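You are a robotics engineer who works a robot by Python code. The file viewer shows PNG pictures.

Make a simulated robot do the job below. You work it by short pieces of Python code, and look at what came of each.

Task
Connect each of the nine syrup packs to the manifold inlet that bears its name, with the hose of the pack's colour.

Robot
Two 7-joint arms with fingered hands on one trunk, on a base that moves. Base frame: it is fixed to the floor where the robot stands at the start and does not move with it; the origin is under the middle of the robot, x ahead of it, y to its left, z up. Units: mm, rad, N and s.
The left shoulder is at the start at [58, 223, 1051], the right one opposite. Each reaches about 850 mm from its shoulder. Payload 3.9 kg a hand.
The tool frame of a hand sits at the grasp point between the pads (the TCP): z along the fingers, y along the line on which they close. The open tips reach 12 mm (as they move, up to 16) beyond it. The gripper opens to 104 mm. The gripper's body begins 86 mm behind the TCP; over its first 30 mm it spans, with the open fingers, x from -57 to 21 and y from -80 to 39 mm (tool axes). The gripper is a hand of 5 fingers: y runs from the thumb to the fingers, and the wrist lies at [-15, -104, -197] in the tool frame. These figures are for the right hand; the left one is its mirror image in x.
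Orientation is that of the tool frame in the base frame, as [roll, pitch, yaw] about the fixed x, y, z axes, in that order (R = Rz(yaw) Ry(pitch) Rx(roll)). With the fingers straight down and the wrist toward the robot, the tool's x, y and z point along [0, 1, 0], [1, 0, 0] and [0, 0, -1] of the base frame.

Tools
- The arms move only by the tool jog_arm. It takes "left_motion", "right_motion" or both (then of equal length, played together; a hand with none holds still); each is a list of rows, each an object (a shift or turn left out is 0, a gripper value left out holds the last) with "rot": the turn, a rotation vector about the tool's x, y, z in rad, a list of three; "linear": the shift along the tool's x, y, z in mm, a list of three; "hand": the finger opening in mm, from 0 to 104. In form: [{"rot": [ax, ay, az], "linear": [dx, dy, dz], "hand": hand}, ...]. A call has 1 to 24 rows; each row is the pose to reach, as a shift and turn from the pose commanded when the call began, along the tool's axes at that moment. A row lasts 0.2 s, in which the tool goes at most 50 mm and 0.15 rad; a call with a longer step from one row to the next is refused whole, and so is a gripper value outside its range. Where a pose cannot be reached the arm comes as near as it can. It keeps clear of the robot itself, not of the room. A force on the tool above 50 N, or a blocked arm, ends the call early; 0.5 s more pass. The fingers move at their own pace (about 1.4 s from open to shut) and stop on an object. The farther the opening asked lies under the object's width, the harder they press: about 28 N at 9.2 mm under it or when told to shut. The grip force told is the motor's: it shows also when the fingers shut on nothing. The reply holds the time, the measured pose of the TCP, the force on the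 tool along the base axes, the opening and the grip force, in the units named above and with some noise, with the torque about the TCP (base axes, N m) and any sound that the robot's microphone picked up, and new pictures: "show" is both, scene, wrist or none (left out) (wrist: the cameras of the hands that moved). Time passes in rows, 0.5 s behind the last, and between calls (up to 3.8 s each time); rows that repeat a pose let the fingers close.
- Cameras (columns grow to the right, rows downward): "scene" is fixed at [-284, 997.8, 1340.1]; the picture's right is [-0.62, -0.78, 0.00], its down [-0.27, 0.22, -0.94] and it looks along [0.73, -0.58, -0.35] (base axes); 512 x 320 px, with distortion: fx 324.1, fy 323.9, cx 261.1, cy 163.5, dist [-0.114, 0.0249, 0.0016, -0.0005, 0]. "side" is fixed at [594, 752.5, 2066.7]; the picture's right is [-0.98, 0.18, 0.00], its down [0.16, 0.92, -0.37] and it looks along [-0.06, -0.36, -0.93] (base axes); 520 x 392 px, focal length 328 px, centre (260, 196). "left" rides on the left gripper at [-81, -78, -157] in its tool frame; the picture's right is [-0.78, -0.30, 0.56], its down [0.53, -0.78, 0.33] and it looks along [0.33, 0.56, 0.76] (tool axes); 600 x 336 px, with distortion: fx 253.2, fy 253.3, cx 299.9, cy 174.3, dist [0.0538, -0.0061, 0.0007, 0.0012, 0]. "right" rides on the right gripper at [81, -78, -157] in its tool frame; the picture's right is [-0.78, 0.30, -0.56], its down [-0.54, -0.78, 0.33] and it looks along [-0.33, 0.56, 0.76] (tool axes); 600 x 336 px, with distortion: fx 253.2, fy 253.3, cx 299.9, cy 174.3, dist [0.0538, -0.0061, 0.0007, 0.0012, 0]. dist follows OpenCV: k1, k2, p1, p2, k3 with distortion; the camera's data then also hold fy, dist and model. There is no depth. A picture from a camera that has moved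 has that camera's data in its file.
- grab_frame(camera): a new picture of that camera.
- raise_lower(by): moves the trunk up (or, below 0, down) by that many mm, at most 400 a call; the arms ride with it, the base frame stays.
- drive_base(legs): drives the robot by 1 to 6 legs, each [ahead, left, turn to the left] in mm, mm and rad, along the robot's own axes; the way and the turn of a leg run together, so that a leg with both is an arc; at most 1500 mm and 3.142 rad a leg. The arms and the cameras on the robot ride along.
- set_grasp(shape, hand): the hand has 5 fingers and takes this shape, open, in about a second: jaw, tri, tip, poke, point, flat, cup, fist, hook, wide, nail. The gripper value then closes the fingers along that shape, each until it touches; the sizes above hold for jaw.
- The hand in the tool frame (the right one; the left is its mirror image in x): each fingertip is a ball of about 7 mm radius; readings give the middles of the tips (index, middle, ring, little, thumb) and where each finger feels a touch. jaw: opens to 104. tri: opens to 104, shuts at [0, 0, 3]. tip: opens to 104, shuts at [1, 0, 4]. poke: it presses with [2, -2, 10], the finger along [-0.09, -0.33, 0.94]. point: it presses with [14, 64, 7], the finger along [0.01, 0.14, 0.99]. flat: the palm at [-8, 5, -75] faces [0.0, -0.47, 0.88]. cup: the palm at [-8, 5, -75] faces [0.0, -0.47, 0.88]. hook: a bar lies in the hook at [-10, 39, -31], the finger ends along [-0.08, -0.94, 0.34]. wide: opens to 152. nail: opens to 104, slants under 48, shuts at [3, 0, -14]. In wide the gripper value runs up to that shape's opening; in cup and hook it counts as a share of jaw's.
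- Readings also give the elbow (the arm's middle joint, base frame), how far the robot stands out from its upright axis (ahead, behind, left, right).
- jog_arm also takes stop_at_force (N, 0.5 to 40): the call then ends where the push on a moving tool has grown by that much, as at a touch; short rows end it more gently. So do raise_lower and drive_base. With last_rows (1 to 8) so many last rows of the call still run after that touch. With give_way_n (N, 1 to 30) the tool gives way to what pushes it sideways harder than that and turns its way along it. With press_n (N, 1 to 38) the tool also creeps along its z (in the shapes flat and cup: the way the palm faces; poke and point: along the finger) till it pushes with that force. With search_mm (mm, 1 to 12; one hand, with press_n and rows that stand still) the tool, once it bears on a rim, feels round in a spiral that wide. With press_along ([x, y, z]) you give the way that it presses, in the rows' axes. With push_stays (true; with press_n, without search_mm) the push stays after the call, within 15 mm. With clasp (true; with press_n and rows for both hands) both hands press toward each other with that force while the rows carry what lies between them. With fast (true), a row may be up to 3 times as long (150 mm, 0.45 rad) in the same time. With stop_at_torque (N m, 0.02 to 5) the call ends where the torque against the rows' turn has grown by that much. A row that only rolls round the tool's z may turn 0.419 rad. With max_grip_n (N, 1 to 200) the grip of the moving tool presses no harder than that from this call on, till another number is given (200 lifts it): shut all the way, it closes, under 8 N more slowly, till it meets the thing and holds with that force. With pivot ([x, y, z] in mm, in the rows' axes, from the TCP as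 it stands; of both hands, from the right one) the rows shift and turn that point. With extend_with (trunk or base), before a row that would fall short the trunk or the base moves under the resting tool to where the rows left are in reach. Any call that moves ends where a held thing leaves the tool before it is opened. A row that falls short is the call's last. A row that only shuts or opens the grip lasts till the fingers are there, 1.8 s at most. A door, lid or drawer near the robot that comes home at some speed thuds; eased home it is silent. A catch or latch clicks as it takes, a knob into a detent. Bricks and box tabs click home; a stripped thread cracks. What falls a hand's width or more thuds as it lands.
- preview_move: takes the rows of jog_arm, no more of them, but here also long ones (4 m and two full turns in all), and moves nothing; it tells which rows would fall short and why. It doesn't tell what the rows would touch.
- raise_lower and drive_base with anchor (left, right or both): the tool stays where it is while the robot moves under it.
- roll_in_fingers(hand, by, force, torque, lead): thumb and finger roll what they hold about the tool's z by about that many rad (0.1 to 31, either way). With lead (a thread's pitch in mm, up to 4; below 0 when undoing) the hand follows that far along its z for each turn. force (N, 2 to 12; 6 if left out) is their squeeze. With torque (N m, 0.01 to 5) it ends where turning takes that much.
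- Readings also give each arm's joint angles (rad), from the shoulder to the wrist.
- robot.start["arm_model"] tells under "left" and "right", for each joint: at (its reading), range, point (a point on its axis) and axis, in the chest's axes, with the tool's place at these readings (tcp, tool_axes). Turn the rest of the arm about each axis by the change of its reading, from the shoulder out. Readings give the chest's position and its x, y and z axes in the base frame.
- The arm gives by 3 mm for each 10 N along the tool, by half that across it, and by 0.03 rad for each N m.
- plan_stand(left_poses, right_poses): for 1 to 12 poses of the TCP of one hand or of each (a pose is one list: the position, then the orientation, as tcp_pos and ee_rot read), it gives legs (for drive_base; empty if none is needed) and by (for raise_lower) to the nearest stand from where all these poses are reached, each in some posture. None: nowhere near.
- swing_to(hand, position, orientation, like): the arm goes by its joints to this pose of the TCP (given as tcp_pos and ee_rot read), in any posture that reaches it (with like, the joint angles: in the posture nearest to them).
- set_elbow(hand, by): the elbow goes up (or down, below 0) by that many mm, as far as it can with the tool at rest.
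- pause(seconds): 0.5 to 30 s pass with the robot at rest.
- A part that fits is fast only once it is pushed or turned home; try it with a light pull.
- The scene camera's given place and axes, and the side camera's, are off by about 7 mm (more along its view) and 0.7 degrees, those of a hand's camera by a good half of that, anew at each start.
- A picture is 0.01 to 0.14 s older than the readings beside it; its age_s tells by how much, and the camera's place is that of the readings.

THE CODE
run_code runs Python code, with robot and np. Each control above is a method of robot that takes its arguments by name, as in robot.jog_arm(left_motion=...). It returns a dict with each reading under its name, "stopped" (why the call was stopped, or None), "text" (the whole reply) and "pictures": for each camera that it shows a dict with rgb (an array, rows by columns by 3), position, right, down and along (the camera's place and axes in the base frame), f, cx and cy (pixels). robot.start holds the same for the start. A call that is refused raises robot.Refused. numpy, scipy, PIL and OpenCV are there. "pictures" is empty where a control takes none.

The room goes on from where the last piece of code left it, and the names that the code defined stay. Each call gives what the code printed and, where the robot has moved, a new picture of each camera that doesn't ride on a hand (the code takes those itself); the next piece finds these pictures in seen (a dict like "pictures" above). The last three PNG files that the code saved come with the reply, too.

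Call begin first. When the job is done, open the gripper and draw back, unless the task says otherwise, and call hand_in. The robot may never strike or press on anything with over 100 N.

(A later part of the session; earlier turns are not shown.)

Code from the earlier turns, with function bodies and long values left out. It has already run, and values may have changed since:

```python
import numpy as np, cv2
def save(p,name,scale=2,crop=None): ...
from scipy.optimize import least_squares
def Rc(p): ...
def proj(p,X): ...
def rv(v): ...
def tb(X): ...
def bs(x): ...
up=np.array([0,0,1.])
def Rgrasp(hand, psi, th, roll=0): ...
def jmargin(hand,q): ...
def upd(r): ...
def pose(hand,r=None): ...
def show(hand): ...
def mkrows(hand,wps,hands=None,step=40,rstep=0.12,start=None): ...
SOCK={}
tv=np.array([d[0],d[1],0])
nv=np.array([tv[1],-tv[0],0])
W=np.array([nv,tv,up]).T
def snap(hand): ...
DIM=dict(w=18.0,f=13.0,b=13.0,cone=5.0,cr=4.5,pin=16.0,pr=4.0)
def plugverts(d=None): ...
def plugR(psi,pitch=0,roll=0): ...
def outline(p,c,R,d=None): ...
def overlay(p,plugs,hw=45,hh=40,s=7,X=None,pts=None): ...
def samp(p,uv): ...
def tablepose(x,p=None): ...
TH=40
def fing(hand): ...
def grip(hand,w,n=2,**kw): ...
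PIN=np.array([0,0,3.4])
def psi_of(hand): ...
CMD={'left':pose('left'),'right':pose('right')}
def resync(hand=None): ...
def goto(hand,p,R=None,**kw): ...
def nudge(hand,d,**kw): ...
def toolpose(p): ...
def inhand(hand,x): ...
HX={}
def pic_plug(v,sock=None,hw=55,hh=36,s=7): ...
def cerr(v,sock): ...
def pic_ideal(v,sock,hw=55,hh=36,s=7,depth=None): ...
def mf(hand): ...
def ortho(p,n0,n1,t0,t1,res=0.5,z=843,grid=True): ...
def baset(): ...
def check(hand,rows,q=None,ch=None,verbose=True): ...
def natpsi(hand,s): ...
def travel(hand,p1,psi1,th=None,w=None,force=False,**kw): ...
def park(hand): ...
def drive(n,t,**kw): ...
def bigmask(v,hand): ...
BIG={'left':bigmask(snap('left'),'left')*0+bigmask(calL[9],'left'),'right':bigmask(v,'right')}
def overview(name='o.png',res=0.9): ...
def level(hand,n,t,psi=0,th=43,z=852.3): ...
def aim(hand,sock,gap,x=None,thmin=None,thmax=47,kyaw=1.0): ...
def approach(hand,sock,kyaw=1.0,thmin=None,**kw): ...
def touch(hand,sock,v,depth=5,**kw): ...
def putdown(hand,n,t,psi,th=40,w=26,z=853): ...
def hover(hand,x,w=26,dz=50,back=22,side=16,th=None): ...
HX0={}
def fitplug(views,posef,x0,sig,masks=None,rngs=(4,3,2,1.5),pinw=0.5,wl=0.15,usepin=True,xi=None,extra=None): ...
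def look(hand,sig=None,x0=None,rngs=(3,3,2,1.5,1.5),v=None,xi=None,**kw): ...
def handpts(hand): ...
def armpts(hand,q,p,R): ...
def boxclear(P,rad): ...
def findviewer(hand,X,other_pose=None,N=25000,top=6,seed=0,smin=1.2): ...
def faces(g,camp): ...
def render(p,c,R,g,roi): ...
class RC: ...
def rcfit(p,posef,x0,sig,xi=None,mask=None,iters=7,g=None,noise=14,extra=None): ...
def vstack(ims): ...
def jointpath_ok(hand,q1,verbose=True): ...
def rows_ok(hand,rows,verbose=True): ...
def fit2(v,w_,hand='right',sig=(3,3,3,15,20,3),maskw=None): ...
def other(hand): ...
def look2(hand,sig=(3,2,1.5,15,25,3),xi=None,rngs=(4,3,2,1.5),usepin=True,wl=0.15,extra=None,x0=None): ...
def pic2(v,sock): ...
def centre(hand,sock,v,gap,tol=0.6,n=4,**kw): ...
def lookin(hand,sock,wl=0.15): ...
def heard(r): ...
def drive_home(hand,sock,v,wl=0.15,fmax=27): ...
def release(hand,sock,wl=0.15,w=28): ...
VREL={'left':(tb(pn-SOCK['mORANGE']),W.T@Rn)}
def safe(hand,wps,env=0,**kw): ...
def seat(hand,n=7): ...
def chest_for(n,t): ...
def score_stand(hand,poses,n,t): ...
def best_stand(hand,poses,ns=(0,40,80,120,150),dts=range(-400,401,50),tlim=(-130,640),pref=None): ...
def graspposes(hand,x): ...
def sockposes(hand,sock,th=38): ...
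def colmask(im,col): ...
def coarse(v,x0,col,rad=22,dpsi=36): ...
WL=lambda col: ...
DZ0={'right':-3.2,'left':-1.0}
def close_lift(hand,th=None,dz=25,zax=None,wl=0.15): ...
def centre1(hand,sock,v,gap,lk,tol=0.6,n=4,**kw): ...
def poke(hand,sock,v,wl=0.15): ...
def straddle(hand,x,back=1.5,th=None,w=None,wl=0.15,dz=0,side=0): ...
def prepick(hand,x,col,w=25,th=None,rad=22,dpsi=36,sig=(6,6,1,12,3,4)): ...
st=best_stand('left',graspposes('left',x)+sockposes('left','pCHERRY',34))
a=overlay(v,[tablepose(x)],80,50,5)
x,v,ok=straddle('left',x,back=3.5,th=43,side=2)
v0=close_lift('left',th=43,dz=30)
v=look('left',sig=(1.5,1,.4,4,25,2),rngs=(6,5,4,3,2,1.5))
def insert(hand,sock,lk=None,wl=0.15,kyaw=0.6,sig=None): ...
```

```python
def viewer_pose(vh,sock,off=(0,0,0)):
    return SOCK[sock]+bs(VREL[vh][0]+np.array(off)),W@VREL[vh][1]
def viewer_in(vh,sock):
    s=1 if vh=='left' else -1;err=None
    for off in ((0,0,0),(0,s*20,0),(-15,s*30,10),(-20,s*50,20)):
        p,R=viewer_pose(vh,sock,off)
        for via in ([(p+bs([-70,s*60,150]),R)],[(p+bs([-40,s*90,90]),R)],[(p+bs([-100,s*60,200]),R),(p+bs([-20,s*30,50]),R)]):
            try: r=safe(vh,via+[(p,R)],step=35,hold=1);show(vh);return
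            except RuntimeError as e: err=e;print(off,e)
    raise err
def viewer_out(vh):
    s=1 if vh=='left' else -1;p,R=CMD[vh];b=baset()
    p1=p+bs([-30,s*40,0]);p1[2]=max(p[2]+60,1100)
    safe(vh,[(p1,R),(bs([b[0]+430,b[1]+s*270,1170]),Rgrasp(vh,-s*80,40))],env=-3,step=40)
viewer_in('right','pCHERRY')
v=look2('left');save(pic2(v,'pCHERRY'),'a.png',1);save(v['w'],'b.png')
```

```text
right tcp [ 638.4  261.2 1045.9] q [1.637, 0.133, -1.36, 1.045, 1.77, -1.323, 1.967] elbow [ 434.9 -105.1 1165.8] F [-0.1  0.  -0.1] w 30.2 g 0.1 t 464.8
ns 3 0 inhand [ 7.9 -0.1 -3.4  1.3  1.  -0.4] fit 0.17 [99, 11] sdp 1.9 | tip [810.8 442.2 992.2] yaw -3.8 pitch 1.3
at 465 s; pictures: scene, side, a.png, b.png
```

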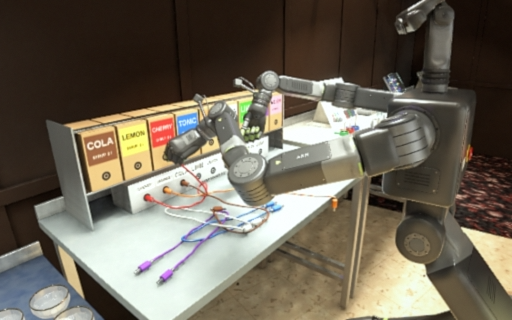

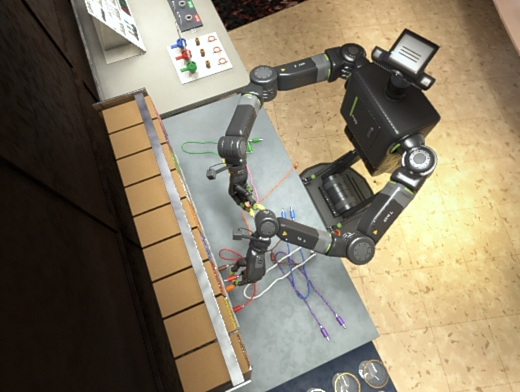

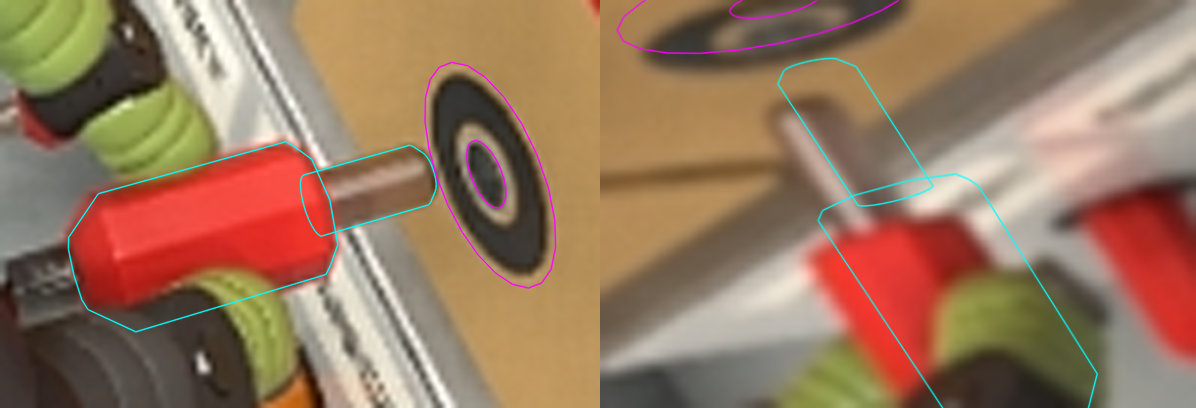

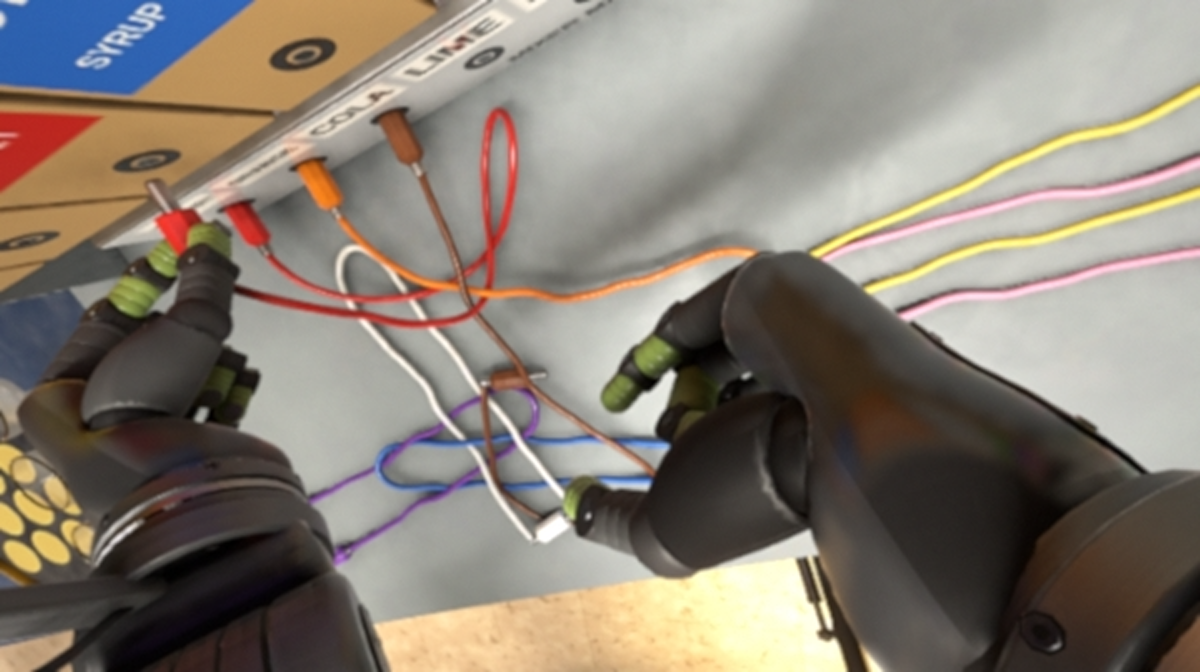

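```python
def findsock2(p,X,rad=8):
    uv=proj(p,X);H_,W_=p['rgb'].shape[:2]
    d=X-p['position']
    if d@p['along']<30 or not(6<uv[0]<W_-6 and 6<uv[1]<H_-6) or d@nv/np.linalg.norm(d)<0.13:return None
    an=np.linspace(0,2*np.pi,48,endpoint=False);cir=lambda r:proj(p,X+r*(np.cos(an)[:,None]*tv+np.sin(an)[:,None]*up))
    o=cir(17.5);lo=np.floor(o.min(0)-2).astype(int);hi=np.ceil(o.max(0)+3).astype(int);w,h_=hi-lo
    if w>150 or h_>150:return None
    S_=6;T=np.full((h_*S_,w*S_),255,np.uint8);f=lambda q:np.round(((q-lo+.5)*S_-.5)*16).astype(np.int32)
    for r_,c_ in((13.4,0),(7,255),(4.4,0)):cv2.fillConvexPoly(T,f(cir(r_)),c_,cv2.LINE_8,4)
    M=np.zeros_like(T);cv2.fillConvexPoly(M,f(o),255,cv2.LINE_8,4)
    T=cv2.GaussianBlur(cv2.resize(T,(w,h_),interpolation=cv2.INTER_AREA).astype(np.float32),(0,0),0.5 if p['hand']=='left' else 1.0)
    M=cv2.dilate((cv2.resize(M,(w,h_),interpolation=cv2.INTER_AREA)>60).astype(np.uint8),np.ones((3,3),np.uint8))
    if 'g' not in p:p['g']=np.pad(p['rgb'][...,:2].mean(2).astype(np.float32),100,mode='edge')
    if lo.min()<-80 or hi[0]>W_+80 or hi[1]>H_+80:return None
    I=p['g'][lo[1]+100-rad:hi[1]+100+rad,lo[0]+100-rad:hi[0]+100+rad]
    m=np.nan_to_num(cv2.matchTemplate(I,T,cv2.TM_CCOEFF_NORMED,mask=M));_,mx,_,(i,j)=cv2.minMaxLoc(m)
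    if not(0<i<m.shape[1]-1 and 0<j<m.shape[0]-1):return None
    yy,xx=np.mgrid[-1:2,-1:2];A=np.c_[xx.ravel()**2,yy.ravel()**2,(xx*yy).ravel(),xx.ravel(),yy.ravel(),np.ones(9)];c=np.linalg.lstsq(A,m[j-1:j+2,i-1:i+2].ravel(),rcond=None)[0]
    try:s=np.clip(-np.linalg.solve([[2*c[0],c[2]],[c[2],2*c[1]]],c[3:5]),-1,1)
    except Exception:return None
    return mx,uv+[i-rad+s[0],j-rad+s[1]]
FILLED={'mCHERRY','mORANGE','mCOLA'}
def reloc(p,verbose=False):
    obs=[]
    for k,X in SOCK.items():
        if k in FILLED or np.linalg.norm(X-p['position'])>450:continue
        f=findsock2(p,X)
        if f and f[0]>0.86: obs.append((k,f[1],f[0]))
    q=dict(p);tp,tR=toolpose(p);q['tool']=(tp,tR);q['nsock']=len(obs)
    if not obs:return q
    def mk(x):
        z=dict(p);Rr=rv(x[3:]/1000);z['position']=tp+Rr@(p['position']-tp)+x[:3];z['right'],z['down'],z['along']=(Rr@Rc(p)).T;z['tool']=(tp+x[:3],Rr@tR);return z
    def res(x):
        uv=np.atleast_2d(proj(mk(x),[SOCK[o[0]] for o in obs]))
        return np.r_[(uv-np.array([o[1] for o in obs])).ravel()/0.2,x/np.array([1.2,1.2,1.2,3,3,3])]
    s=least_squares(res,np.zeros(6));s=least_squares(res,s.x,loss='soft_l1');q=mk(s.x);q['nsock']=len(obs);q['dx']=np.r_[tb(s.x[:3]),s.x[3:]]
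    if verbose:print('reloc',[(o[0],round(o[2],2)) for o in obs],q['dx'],'res',np.abs(res(s.x)[:-6]).max()*0.2)
    return q
for hd in('left','right'): z=reloc(snap(hd),True);print(tb(z['tool'][0]),tb(pose(hd)[0]))
v=look2('left');save(pic2(v,'pCHERRY'),'a.png',1);fing('left')
```

```text
reloc [('pCOLA', 0.95), ('pLEMON', 0.97), ('pCHERRY', 0.92)] [-1.1  0.5  0.2  0.3  0.  -0.8] res 0.11449714422852253
[771.5 445.  997.6] [772.  444.6 998.2]
reloc [('pCHERRY', 0.96), ('pTONIC', 0.97), ('mLIME', 0.94)] [ 2.4 -0.8 -0.4  0.3  0.4 -1.5] res 0.036973011454790594
[ 638.5  261.  1045.5] [ 638.4  261.2 1045.9]
ns 3 3 inhand [ 6.2 -2.   0.8  1.1  2.8 -1.1] fit 0.16 [101, 25] sdp 1.6 | tip [808.8 440.2 997.4] yaw -4.1 pitch 3.1
t 464.8 w 7.9 g 12.9 idx [-3.9, 11.1, 4.7] th [-5.2, -15.1, 3.1] touch [[-4.3, 6.5, 5.0], None, None, None, [-3.4, -10.1, 4.0]]
at 465 s; pictures: a.png
```

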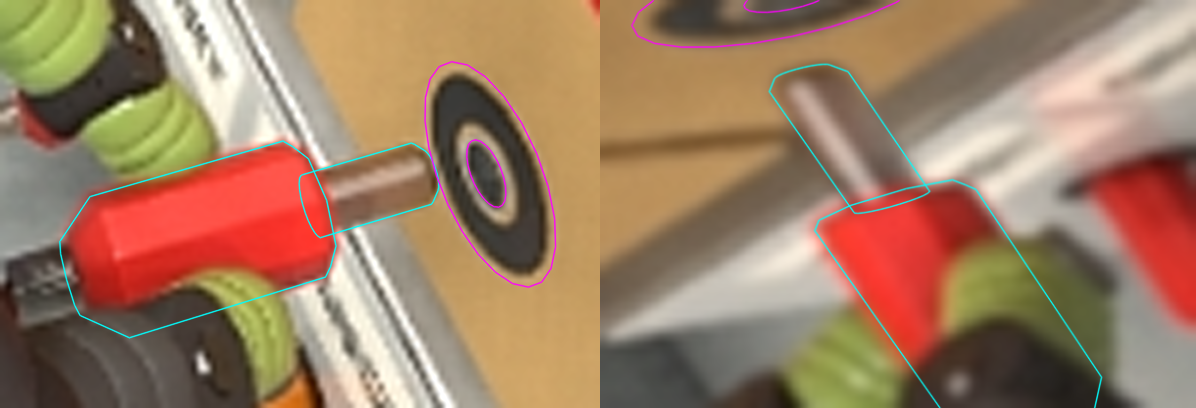

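```python
def edgepts(p,c,R,d=None,rng_=2.5,mask=None,usepin=True,wl=0.15):
    V=plugverts(d);O=outline(p,c,R,d);out=[]
    for part,((uv,hull),VV) in enumerate(zip(O,V)):
        if part==1 and not usepin: continue
        cen=uv.mean(0);other_=O[1-part][0].astype(np.float32);acc=0.
        for i in range(len(hull)):
            a,b=uv[i],uv[(i+1)%len(hull)];Lg=np.linalg.norm(b-a)
            if Lg<1e-3:continue
            nrm=np.array([b[1]-a[1],a[0]-b[0]])/Lg
            if nrm@(a-cen)<0:nrm=-nrm
            ss=np.arange(np.ceil(acc),acc+Lg)-acc;acc+=Lg
            for s_ in ss/Lg:
                P3=VV[hull[i]]*(1-s_)+VV[hull[(i+1)%len(hull)]]*s_;q=a*(1-s_)+b*s_
                if part==0 and P3[0]<-DIM['b']-3:continue
                if cv2.pointPolygonTest(other_,(float(q[0]),float(q[1])),True)>(-2.5 if part==1 else -1.0):continue
                if not(3<q[0]<p['rgb'].shape[1]-4 and 3<q[1]<p['rgb'].shape[0]-4):continue
                if mask is not None and mask[int(round(q[1])),int(round(q[0]))]:continue
                out.append((part,P3,q,nrm))
    if not out:return []
    ts=np.arange(-rng_-.5,rng_+.51,0.25)
    UV=np.array([o[2] for o in out])[:,None]+ts[None,:,None]*np.array([o[3] for o in out])[:,None]
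    Sx=samp(p,UV);res=[];thr=(4,6) if p['hand']=='left' else (3,3.5)
    for o,S1 in zip(out,Sx):
        g=S1[4:]-S1[:-4];tt=ts[2:-2]
        if o[0]==0: m=np.sqrt((g[:,0]*wl)**2+g[:,1]**2+g[:,2]**2)
        else: m=np.where(g[:,0]>0,np.sqrt(g[:,0]**2+g[:,1]**2+g[:,2]**2),0)
        m2=m*np.exp(-0.5*(tt/(rng_*0.9))**2);j=np.argmax(m2)
        if m[j]<thr[o[0]] or j==0 or j==len(tt)-1:continue
        lo,hi=max(0,j-3),min(len(tt),j+4);wv=np.maximum(m[lo:hi]-0.5*m[j],0)
        res.append((o[0],o[1],o[2]+(wv*tt[lo:hi]).sum()/wv.sum()*o[3],o[3]))
    return res
v=look2('left');v=look2('left')
def insert2(hand,sock,v,lk,wl=0.15,**kw):
    v=centre1(hand,sock,v,4.5,lk,wl=wl,**kw);ims=[pic2(v,sock) if 'w' in v else pic_plug(v,sock)]
    HX0[hand][2]=HX[hand][2]
    v,ok=poke(hand,sock,v,wl);ims.append(pic_plug(v,sock));done=False
    if ok:
        v,snapd=drive_home(hand,sock,v,wl);print('snap',snapd);show(hand)
        if snapd: FILLED.add(sock);v,done=release(hand,sock,wl)
        ims.append(pic_ideal(v,sock))
    else: print('MISS');nudge(hand,[-8,0,0],step=4,hold=1)
    save(vstack(ims),'a.png',1);return done
insert2('left','pCHERRY',v,look2)
```

```text
ns 3 3 inhand [ 6.1 -2.1  1.   1.2  2.5 -0.7] fit 0.15 [102, 41] sdp 1.3 | tip [808.7 440.2 997.4] yaw -3.9 pitch 2.8
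ns 3 3 inhand [ 6.1 -2.1  0.9  1.3  2.4 -0.8] fit 0.15 [103, 41] sdp 1.3 | tip [808.7 440.2 997.3] yaw -3.9 pitch 2.7
  err [ 8.5 -1.7 -3. ]
ns 3 3 inhand [ 5.8 -2.1  1.   0.7  0.9 -0.3] fit 0.14 [92, 39] sdp 1.5 | tip [811.8 437.7 994.1] yaw -4.6 pitch 1.2
  err [5.4 0.8 0.2]
ns 3 3 inhand [ 5.9 -2.1  0.8  0.5  1.3 -0.5] fit 0.13 [94, 36] sdp 1.6 | tip [811.8 437.9 994.8] yaw -4.7 pitch 1.5
  err [ 5.4  0.6 -0.5]
  !! off target 3.7 0.002
ns 3 3 inhand [ 6.1 -2.   0.6  0.   2.2 -0.8] fit 0.19 [97, 34] sdp 1.7 | tip [813.  438.5 994. ] yaw -5.2 pitch 2.5
  err [ 4.2 -0.   0.3]
left tcp [784.2 444.7 996. ] q [1.234, 0.476, -0.908, 1.276, 0.192, -1.607, 2.15] elbow [ 382.8  499.1 1051.6] F [-1.2 -0.8  0.4] w 7.9 g 18.0 t 470.0
ns 3 inhand [ 4.5 -2.7  0.5  1.9  2.2 -0.8] fit 0.08 60 | tip [820.  438.1 995.6] yaw -3.4 pitch 2.7
tip err [-2.8  0.4 -1.3] centre err [26.3 -1.3  0.1]
  in: inhand [ 3.9 -2.5  0.5  3.1  2.2  0.1] fit 0.11 59 centre err [25.6 -1.2  1.1] yaw -2.2 pitch 2.5 F [-1.3 -0.7  0.3] g 12.9
  in: inhand [ 3.6 -2.3  0.5  3.9 -0.5 -0.3] fit 0.15 57 centre err [25.7 -0.7 -0.1] yaw -1.3 pitch -0.2 F [-1.5 -0.8 -0.3] g 12.8
  !! off target 3.9 0.003
  in: inhand [ 2.7 -1.9  0.5  2.8 -2.1  0. ] fit 0.19 55 centre err [24.6 -1.1 -0.9] yaw -2.3 pitch -1.8 F [-3.3  1.8  0.1] g 27.4
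  in: inhand [ 2.  -1.9  0.4  1.4 -1.1  0. ] fit 0.23 55 centre err [24.  -1.7 -0.5] yaw -3.6 pitch -0.9 F [-9.2  0.9  0.7] g 27.9
  !! off target 5.7 0.005
  in: inhand [ 1.6 -2.   0.5  0.7 -1.   0.4] fit 0.13 55 centre err [22.2 -1.9 -0.4] yaw -4.3 pitch -0.8 F [-11.8   1.7   1.1] g 28.3
  !! off target 7.4 0.008
  in: inhand [ 1.4 -1.9  0.5  1.3 -2.1  0.2] fit 0.16 55 centre err [21.5 -1.5 -0.9] yaw -3.6 pitch -2.1 F [-15.4   0.8   0.6] g 27.8
  in: inhand [-0.4 -2.1  0.4  1.3 -1.7  0.9] fit 0.3 52 centre err [21.4 -1.6 -0.7] yaw -3.6 pitch -1.7 F [-17.9   0.1   1.5] g 28.0
  in: inhand [-1.4 -2.1  0.4  2.1 -3.1  0.8] fit 0.29 51 centre err [21.5 -1.2 -1.3] yaw -2.7 pitch -3.2 F [-19.2   0.3   1.3] g 28.4
  in: inhand [-2.4 -2.2  0.4  2.4 -3.7  0.6] fit 0.29 50 centre err [21.4 -0.9 -1.5] yaw -2.4 pitch -3.7 F [-20.5   0.6   1.5] g 28.3
  !! off target 3.8 0.006
  in: inhand [-3.4 -2.2  0.4  3.1 -5.5  0.6] fit 0.3 49 centre err [21.3 -0.6 -2.2] yaw -1.6 pitch -5.6 F [-22.2   0.2   1.4] g 28.2
  !! off target 3.7 0.007
  in: inhand [-4.7 -2.2  0.4  3.4 -5.8  0.8] fit 0.3 47 centre err [21.4 -0.3 -2.3] yaw -1.2 pitch -6.0 F [-23.6  -0.5   3. ] g 27.9
  !! off target 5.3 0.009
  in: inhand [-5.9 -2.3  0.5  1.6 -4.2  0.6] fit 0.22 46 centre err [21.  -1.  -1.6] yaw -2.9 pitch -4.4 F [-25.4   0.    3.6] g 28.6
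  !! off target 6.8 0.009
  in: inhand [-7.8 -2.1  0.5  3.9 -7.5 -0. ] fit 0.18 44 centre err [21.5  0.  -3. ] yaw -0.5 pitch -7.8 F [-26.    0.5   3.2] g 27.9
  in: inhand [-9.5 -2.2  0.6  3.9 -8.1 -0.7] fit 0.2 39 centre err [21.8 -0.1 -3.3] yaw -0.6 pitch -8.5 F [-27.   -0.1   3. ] g 28.4
snap False
left tcp [ 802.4  440.5 1000. ] q [1.285, 0.396, -0.909, 1.105, 0.175, -1.552, 2.124] elbow [ 394.9  475.1 1065.4] F [-26.1  -0.1   3.2] w 6.1 g 28.4 t 488.9
at 489 s; pictures: scene, side, a.png
```

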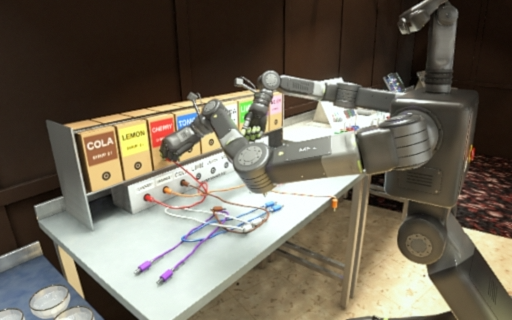

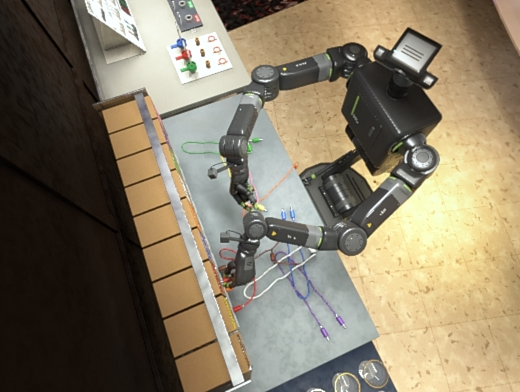

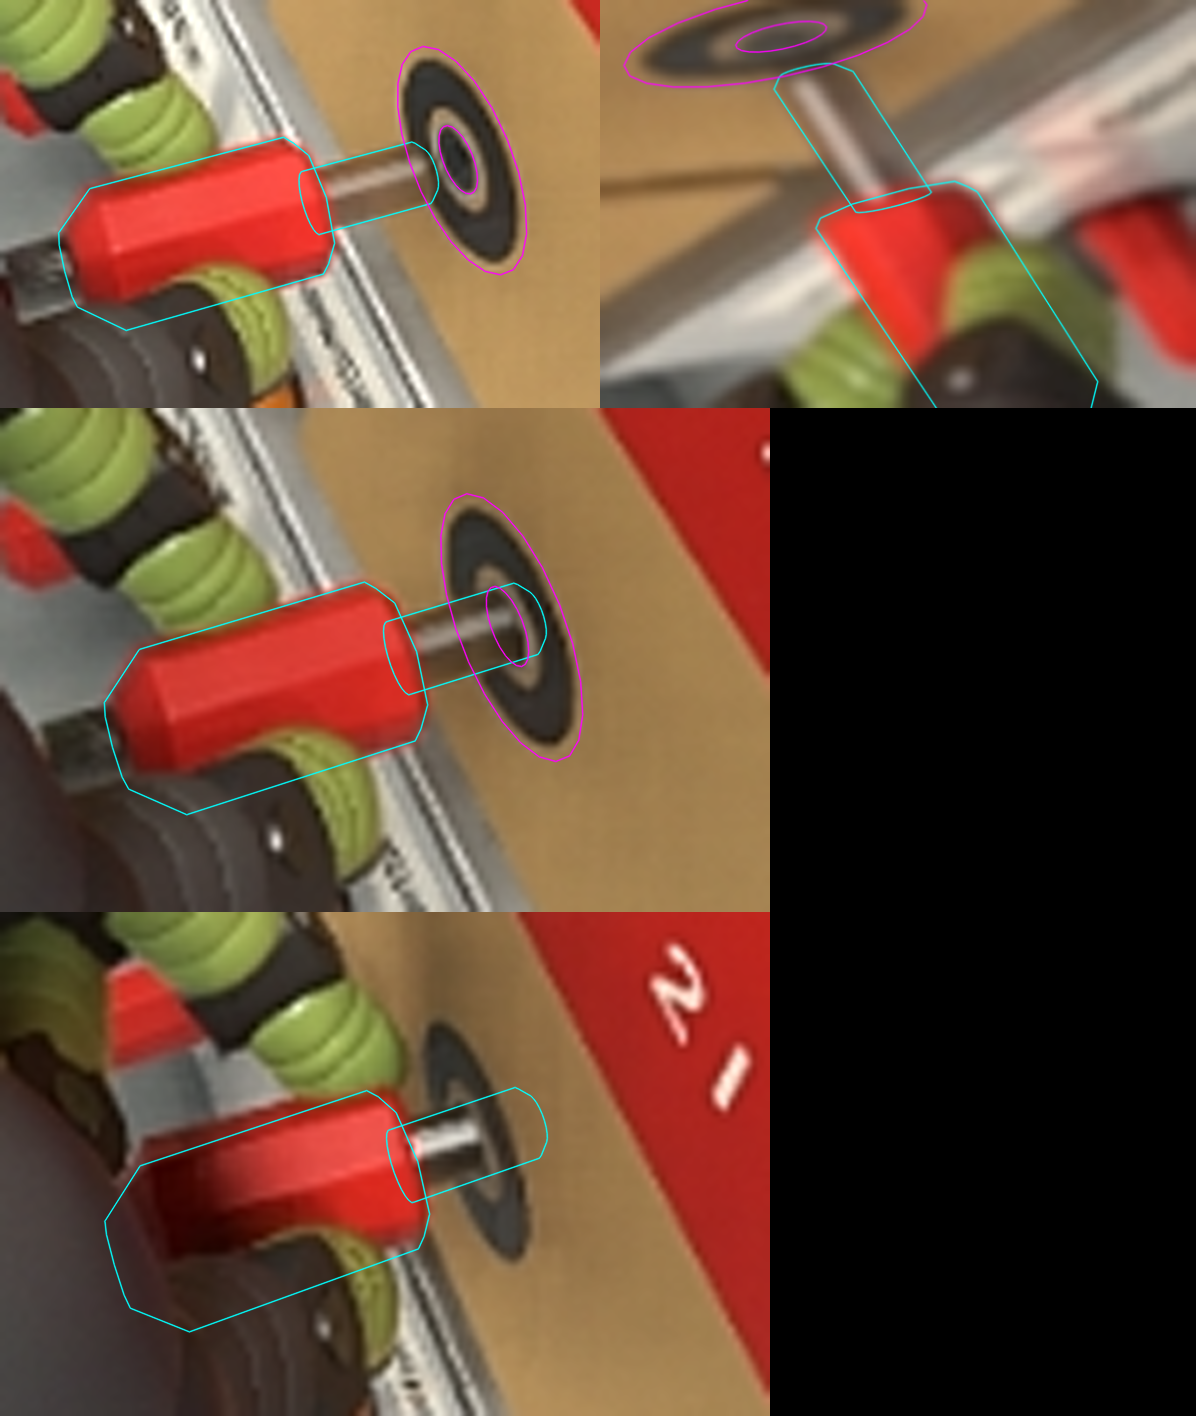

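```python
for i in range(6):
    f=mf('left')
    if f[0]>-3:break
    nudge('left',[max(-3,f[0]*0.2-0.5),*np.clip(0.2*f[1:],-.7,.7)],step=1,hold=3);print(mf('left'))
fing('left')
v=reloc(snap('left'),True);w_=reloc(snap('right'),True);w_['tool']=v['tool']
def fitworld(views,x0,sig,masks,**kw):
    x,E,st,sdv=fitplug(views,tablepose,np.array(x0,float),sig,masks=masks,**kw);print('world',x,st,sdv);return x,E
S_=tb(SOCK['pCHERRY'])
def ideal2(v,w_,sock,d):
    c=SOCK[sock]-d*nv;v['plug']=(c,W);w_['plug']=(c,W);v['w']=w_;return pic2(v,sock)
save(vstack([ideal2(v,w_,'pCHERRY',21.4)]),'a.png',1.2);save(w_,'b.png');save(v,'c.png')
```

```text
[-20.4   0.1   2.2]
  !! off target 5.9 0.006
[-15.9   0.7   3. ]
  !! off target 7.8 0.006
[-11.3   1.3   1.8]
[-6.3  1.9  1.7]
  !! off target 4.6 0.003
[-1.9  1.5  0.5]
t 495.8 w 6.0 g 27.9 idx [-0.9, 11.8, 4.1] th [7.6, -11.9, 1.9] touch [[-1.2, 9.1, 4.6], None, None, None, [7.1, -7.9, 1.6]]
reloc [('pCOLA', 0.93), ('pLEMON', 0.95)] [-0.1  0.  -0.6 -0.8 -0.1 -1.3] res 0.07136830954030415
reloc [('pTONIC', 0.97), ('mLIME', 0.93)] [ 2.3 -0.9 -0.3  0.4 -0.  -1.1] res 0.036941533690225015
at 496 s; pictures: scene, side, a.png, b.png, c.png
```

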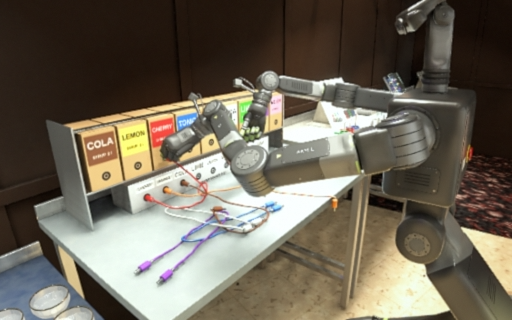

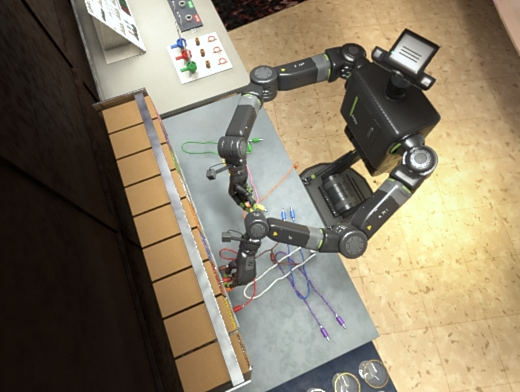

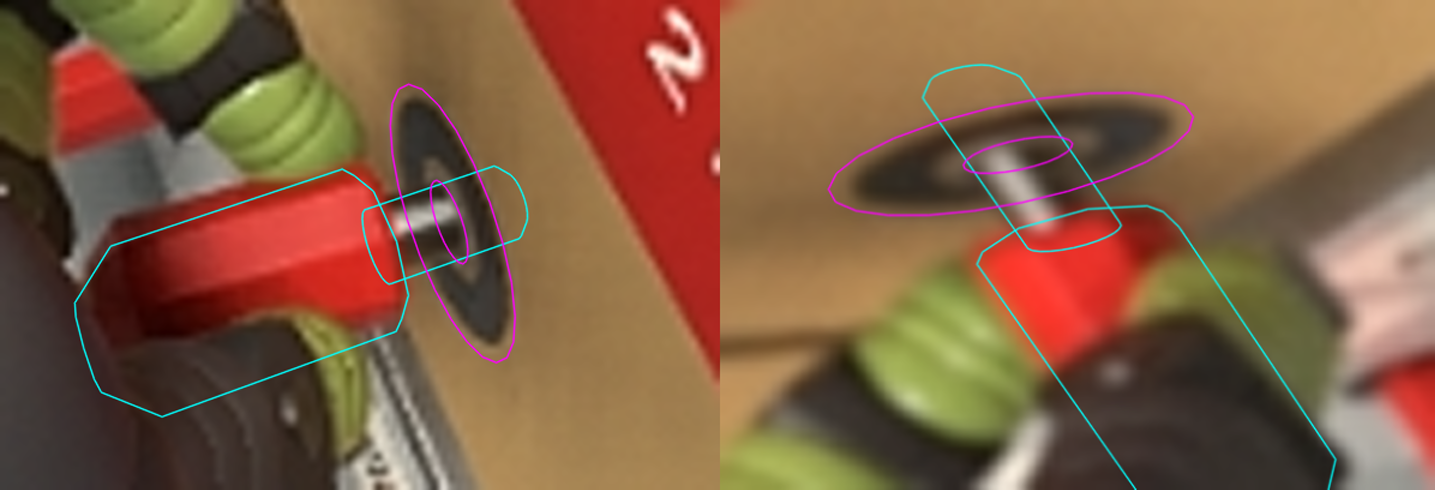

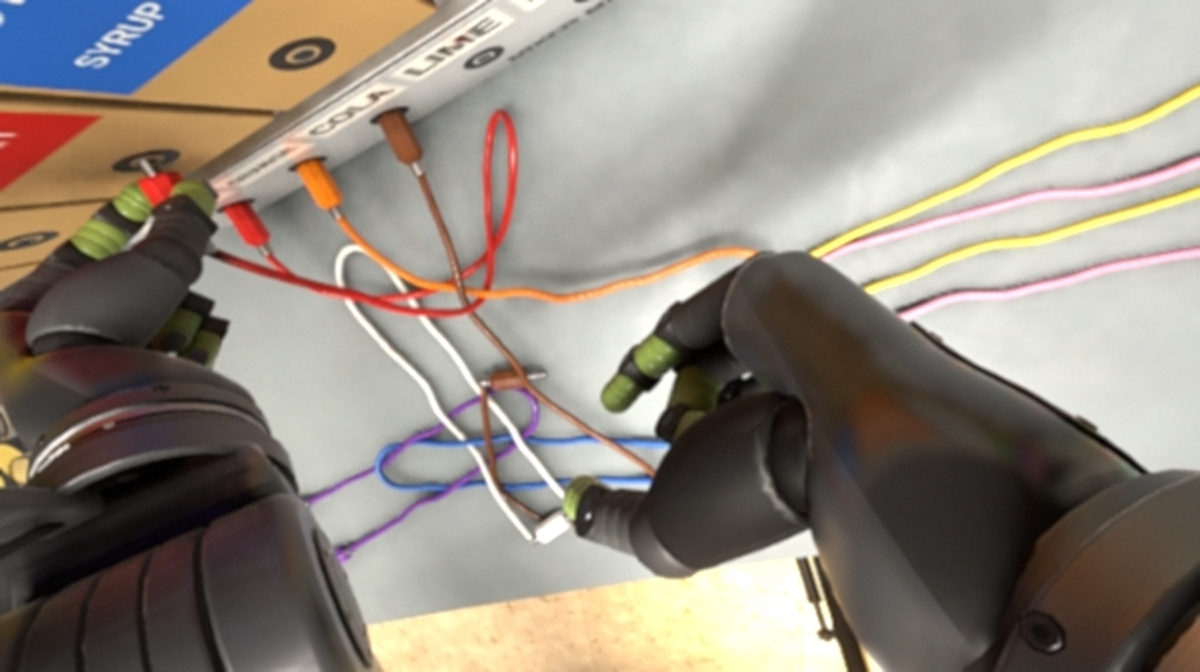

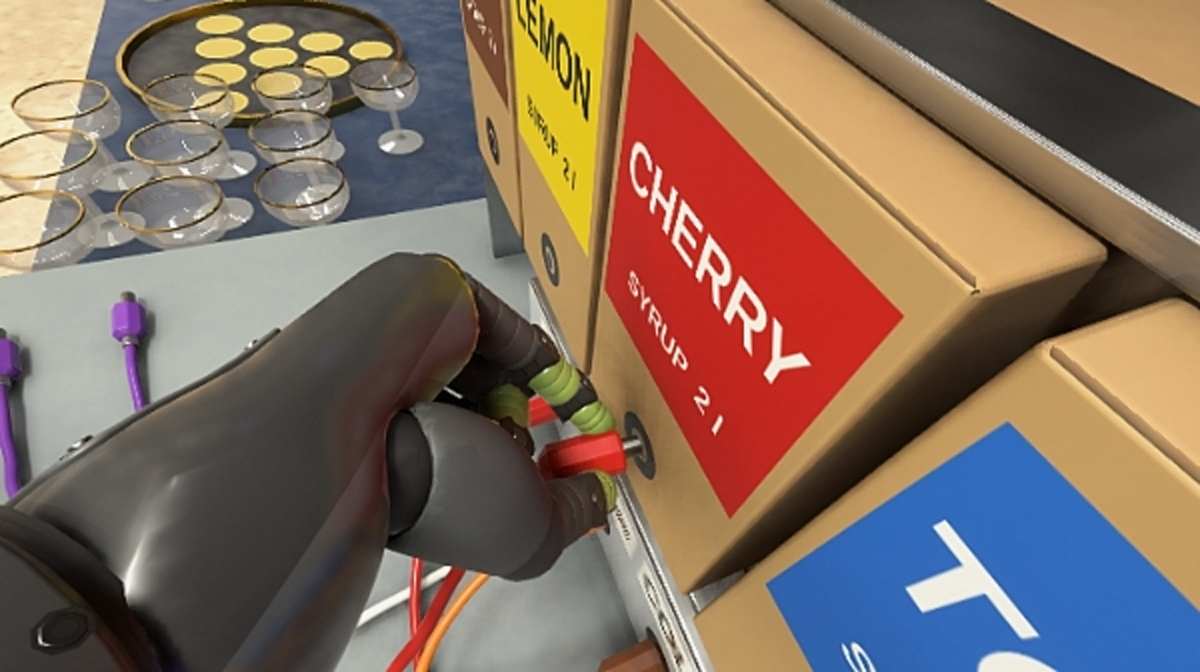

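```python
grip('left',25,2);fing('left');resync('left')
v=reloc(snap('left'),True);w_=reloc(snap('right'),True)
def fitsock(v,sock,d0,mask=None,wl=0.15,views=None):
    # plug partly in its socket: depth, yaw, pitch, roll
    def pf(x,p):
        R=plugR(x[3],x[4],x[5]);return SOCK[sock]+bs([0,x[1],x[2]])-x[0]*R[:,0],R
    views=views or [v]
    x,E,st,sdv=fitplug(views,pf,[d0,0,0,0,1,0],(4,.25,.25,4,2,10),masks=[BIG[v['hand']] if mask is None else mask]+[None]*(len(views)-1),usepin=False,wl=wl)
    print('in socket: dist',x,st);v['plug']=pf(x,v);return x
xs=fitsock(v,'pCHERRY',21.4);w_['plug']=v['plug'];v['w']=w_
save(pic2(v,'pCHERRY'),'a.png',1.2)
```

```text
t 497.6 w 27.2 g 0.0 idx [-0.3, 20.2, 4.4] th [0.3, -20.1, 2.4] touch None
reloc [('pCOLA', 0.95), ('pLEMON', 0.96)] [-0.2 -0.2 -0.4 -0.4 -0.  -0.2] res 0.01758451367544467
reloc [('pTONIC', 0.97), ('mLIME', 0.93)] [ 2.3 -0.9 -0.4  0.4 -0.  -1. ] res 0.046634709309302025
in socket: dist [20.7  0.3  0.1 -1.3  1.   6.3] (0.10149304922005484, 74)
at 498 s; pictures: scene, side, a.png
```

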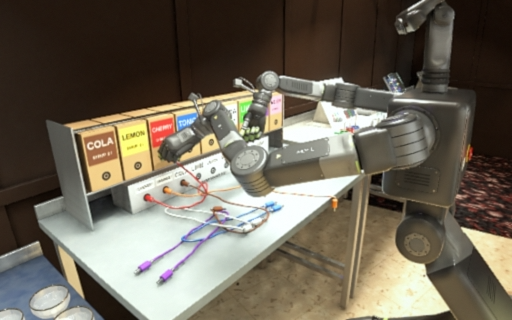

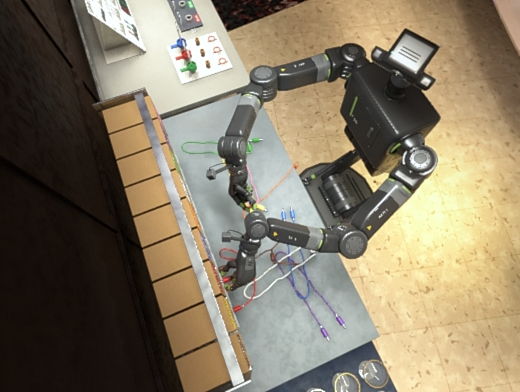

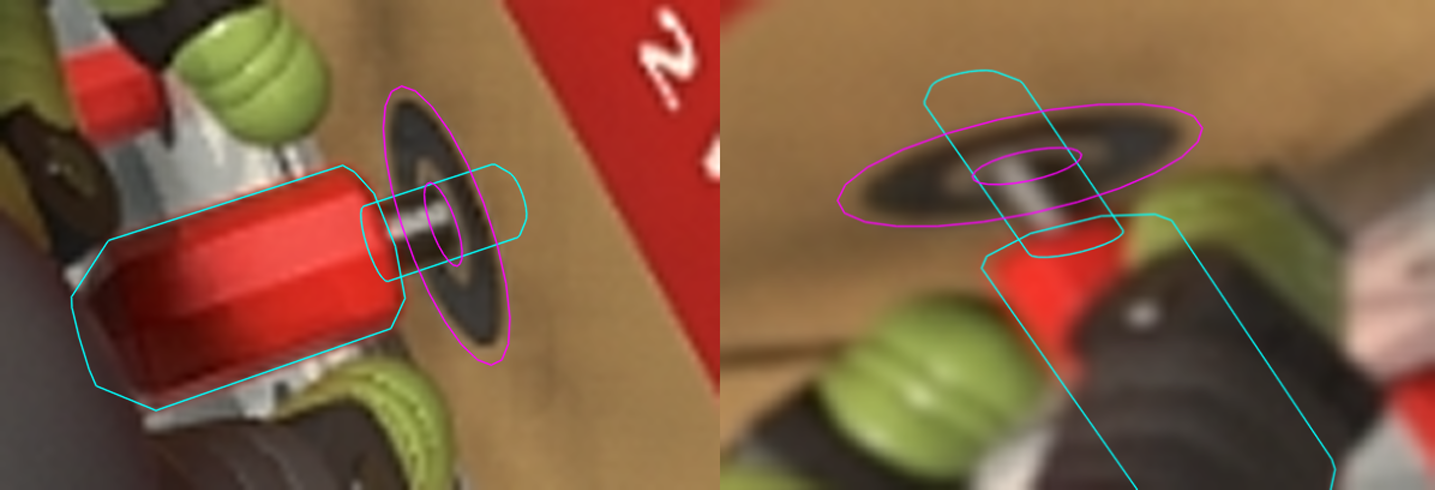

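```python
def regrip(hand,sock,v,back=2.5,psi=None,th=40,wl=0.15):
    s=1 if hand=='left' else -1;psi=3*s if psi is None else psi
    x=np.array([back,-0.8,DZ0[hand]+1,0,0,0]);c,_=inhand(hand,x);R=Rgrasp(hand,psi,th);p=v['plug'][0]-R@c
    for i in range(2):
        tp,tR=v['tool'];pc,Rc_=CMD[hand];print('regrip move',tb(p-tp))
        if i and np.linalg.norm(p-tp)<0.9:break
        goto(hand,pc+(p-tp),R@tR.T@Rc_,step=4,rstep=0.05,hold=2,k=0);pl=v['plug'];v=reloc(snap(hand));v['plug']=pl
    grip(hand,0,2);upd(robot.pause(seconds=0.5));fing(hand)
    x[3]=-psi;x[4]=TH-th;HX[hand]=x.copy();HX0[hand]=x.copy()
    return lookin(hand,sock,wl)
def square(hand,v,psi=None):
    s=1 if hand=='left' else -1;psi=3*s if psi is None else psi
    d=psi-psi_of(hand)
    if abs(d)<1.5:return
    Q=rv(up*np.radians(d));p,R=CMD[hand];c=p+R@PIN
    goto(hand,c+Q@(p-c),Q@R,rstep=0.03,hold=1,k=0);HX[hand][3]-=d
def drive_home(hand,sock,v,wl=0.15,fmax=23):
    e=cerr(v,sock);snapd=False
    for i in range(3):
        if np.hypot(e[1],e[2])<1.3:break
        f=mf(hand)
        nudge(hand,[0.6+0.15*np.hypot(e[1],e[2]) if f[0]>-4 else 0,e[1],e[2]],step=1,hold=3);v=lookin(hand,sock,wl);e=cerr(v,sock)
    sq=False;xref=None
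    for i in range(16):
        f=mf(hand)
        if not sq and (e[0]<24 or f[0]<-4):
            square(hand,v);sq=True;v=lookin(hand,sock,wl);e=cerr(v,sock);xref=HX[hand][0];f=mf(hand)
        if f[0]<-fmax or (xref is not None and HX[hand][0]<xref-4.5): print('!! force or slip limit');break
        lat=np.clip(0.15*f[1:]+0.6*e[1:],-1.2,1.2)
        r=nudge(hand,[3 if f[0]>-12 else 2,lat[0],lat[1]],step=1,hold=3)
        snapd=snapd or any('snap' in l for l in heard(r))
        v=lookin(hand,sock,wl);e=cerr(v,sock)
        ft=r[hand+'_fingertips'];print('     tips x',ft[0][0],ft[4][0])
        if r.get('stopped'):break
        if snapd and e[0]<14.3:break
    return v,snapd
nudge('right',[-10,-35,0])
v=regrip('left','pCHERRY',v);a=pic_plug(v,'pCHERRY')
v,snapd=drive_home('left','pCHERRY',v);print(snapd)
save(vstack([a,pic_ideal(v,'pCHERRY')]),'a.png',1)
```

```text
!! off target 4.2 0.005
regrip move [-9.8 -0.4 -1.5]
regrip move [-0.6  0.6 -0.7]
t 502.8 w 11.7 g 28.2 idx [-1.4, 10.9, 4.2] th [-0.4, -13.4, 1.0] touch [[-0.5, 7.9, 4.3], None, None, None, [0.1, -8.3, 1.3]]
  in: inhand [ 3.2 -1.1  0.  -5.1  2.9  0.5] fit 0.19 55 centre err [20.5 -1.   1. ] yaw -2.1 pitch 3.0 F [ 0.  -0.6 -0.2] g 28.2
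  in: inhand [ 2.8 -1.   0.  -5.1  1.7  0.5] fit 0.15 55 centre err [20.5 -1.   0.6] yaw -2.0 pitch 1.8 F [-1.9  0.4  0.1] g 28.1
  in: inhand [ 2.8 -1.   0.  -5.1  1.7  0.4] fit 0.13 55 centre err [20.5 -1.   0.6] yaw -2.0 pitch 1.8 F [-1.9  0.4  0.1] g 28.1
  in: inhand [ 2.4 -0.9 -0.  -3.6 -0.9  0.6] fit 0.18 54 centre err [19.8 -0.2 -0.4] yaw -0.4 pitch -1.0 F [-4.5  1.2 -0.6] g 27.7
     tips x -0.9 1.3
  !! off target 4.3 0.007
  in: inhand [ 2.2 -0.8 -0.  -2.2 -2.7  0.3] fit 0.18 54 centre err [18.5  0.3 -1. ] yaw 0.9 pitch -2.8 F [-8.4  1.1 -0.2] g 28.2
     tips x -0.9 -0.9
  !! off target 6.1 0.007
  in: inhand [ 1.6 -0.9 -0.1 -4.9  0.1  0.5] fit 0.21 53 centre err [17.3 -0.9 -0.2] yaw -1.8 pitch -0.1 F [-12.7   0.5  -0.2] g 28.5
     tips x -0.9 0.9
  >> heard: snap
  in: inhand [ 2.4 -0.8 -0.1 -2.5 -0.3 -0. ] fit 0.19 54 centre err [13.2  0.1 -0.2] yaw 0.6 pitch -0.3 F [-9.1  0.6 -0.6] g 27.7
     tips x -0.9 0.3
True
at 510 s; pictures: scene, side, a.png
```

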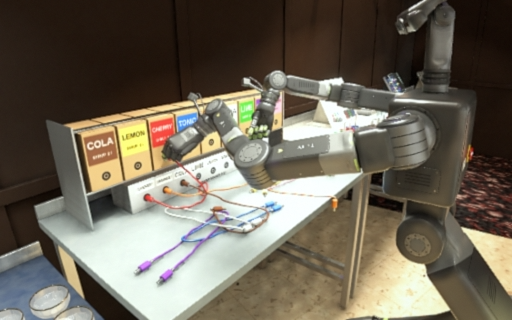

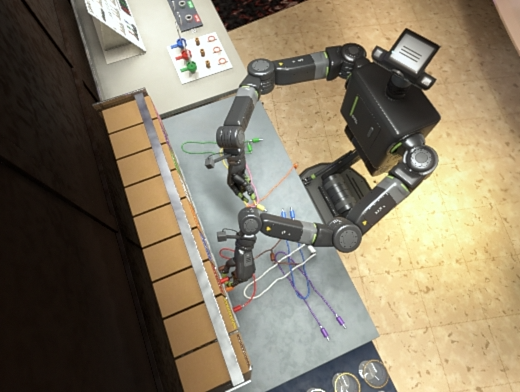

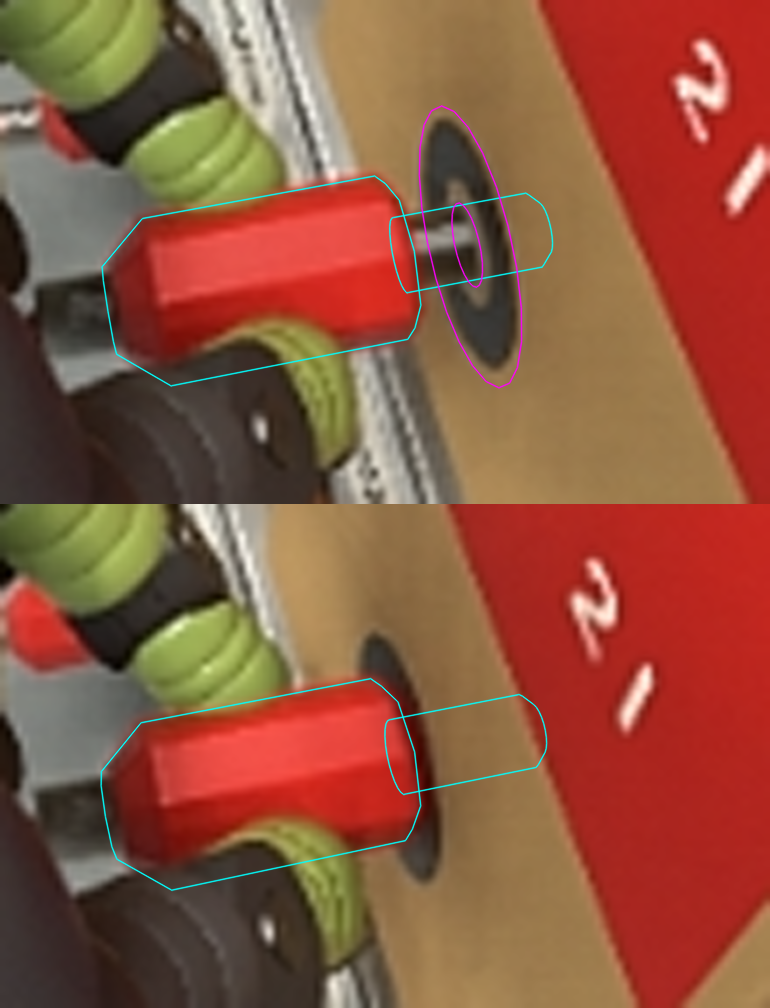

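```python
FILLED.add('pCHERRY')
viewer_out('right')
v,ok=release('left','pCHERRY')
travel('left',bs([600,520,1060]),-90,step=30,hold=1)
va=snap('left');save(va,'b.png');save(ortho(va,420,830,180,640,0.4),'a.png',1)
```

```text
!! off target 3.8 0.003
  !! off target 3.7 0.003
  !! off target 4.6 0.007
  in: inhand [ 3.6 -0.7  0.  -1.5  0.6  0.1] fit 0.18 57 centre err [13.3  0.4  0.1] yaw 1.5 pitch 0.6 F [3.2 2.  0.1] g 28.2
pull test [3.2 2.  0.1] held
  !! off target 3.6 0.007
t 519.5 w 26.9 g 0.0 idx [0.0, 21.8, 4.3] th [0.8, -22.0, 3.2] touch None
at 526 s; pictures: scene, side, b.png, a.png
```

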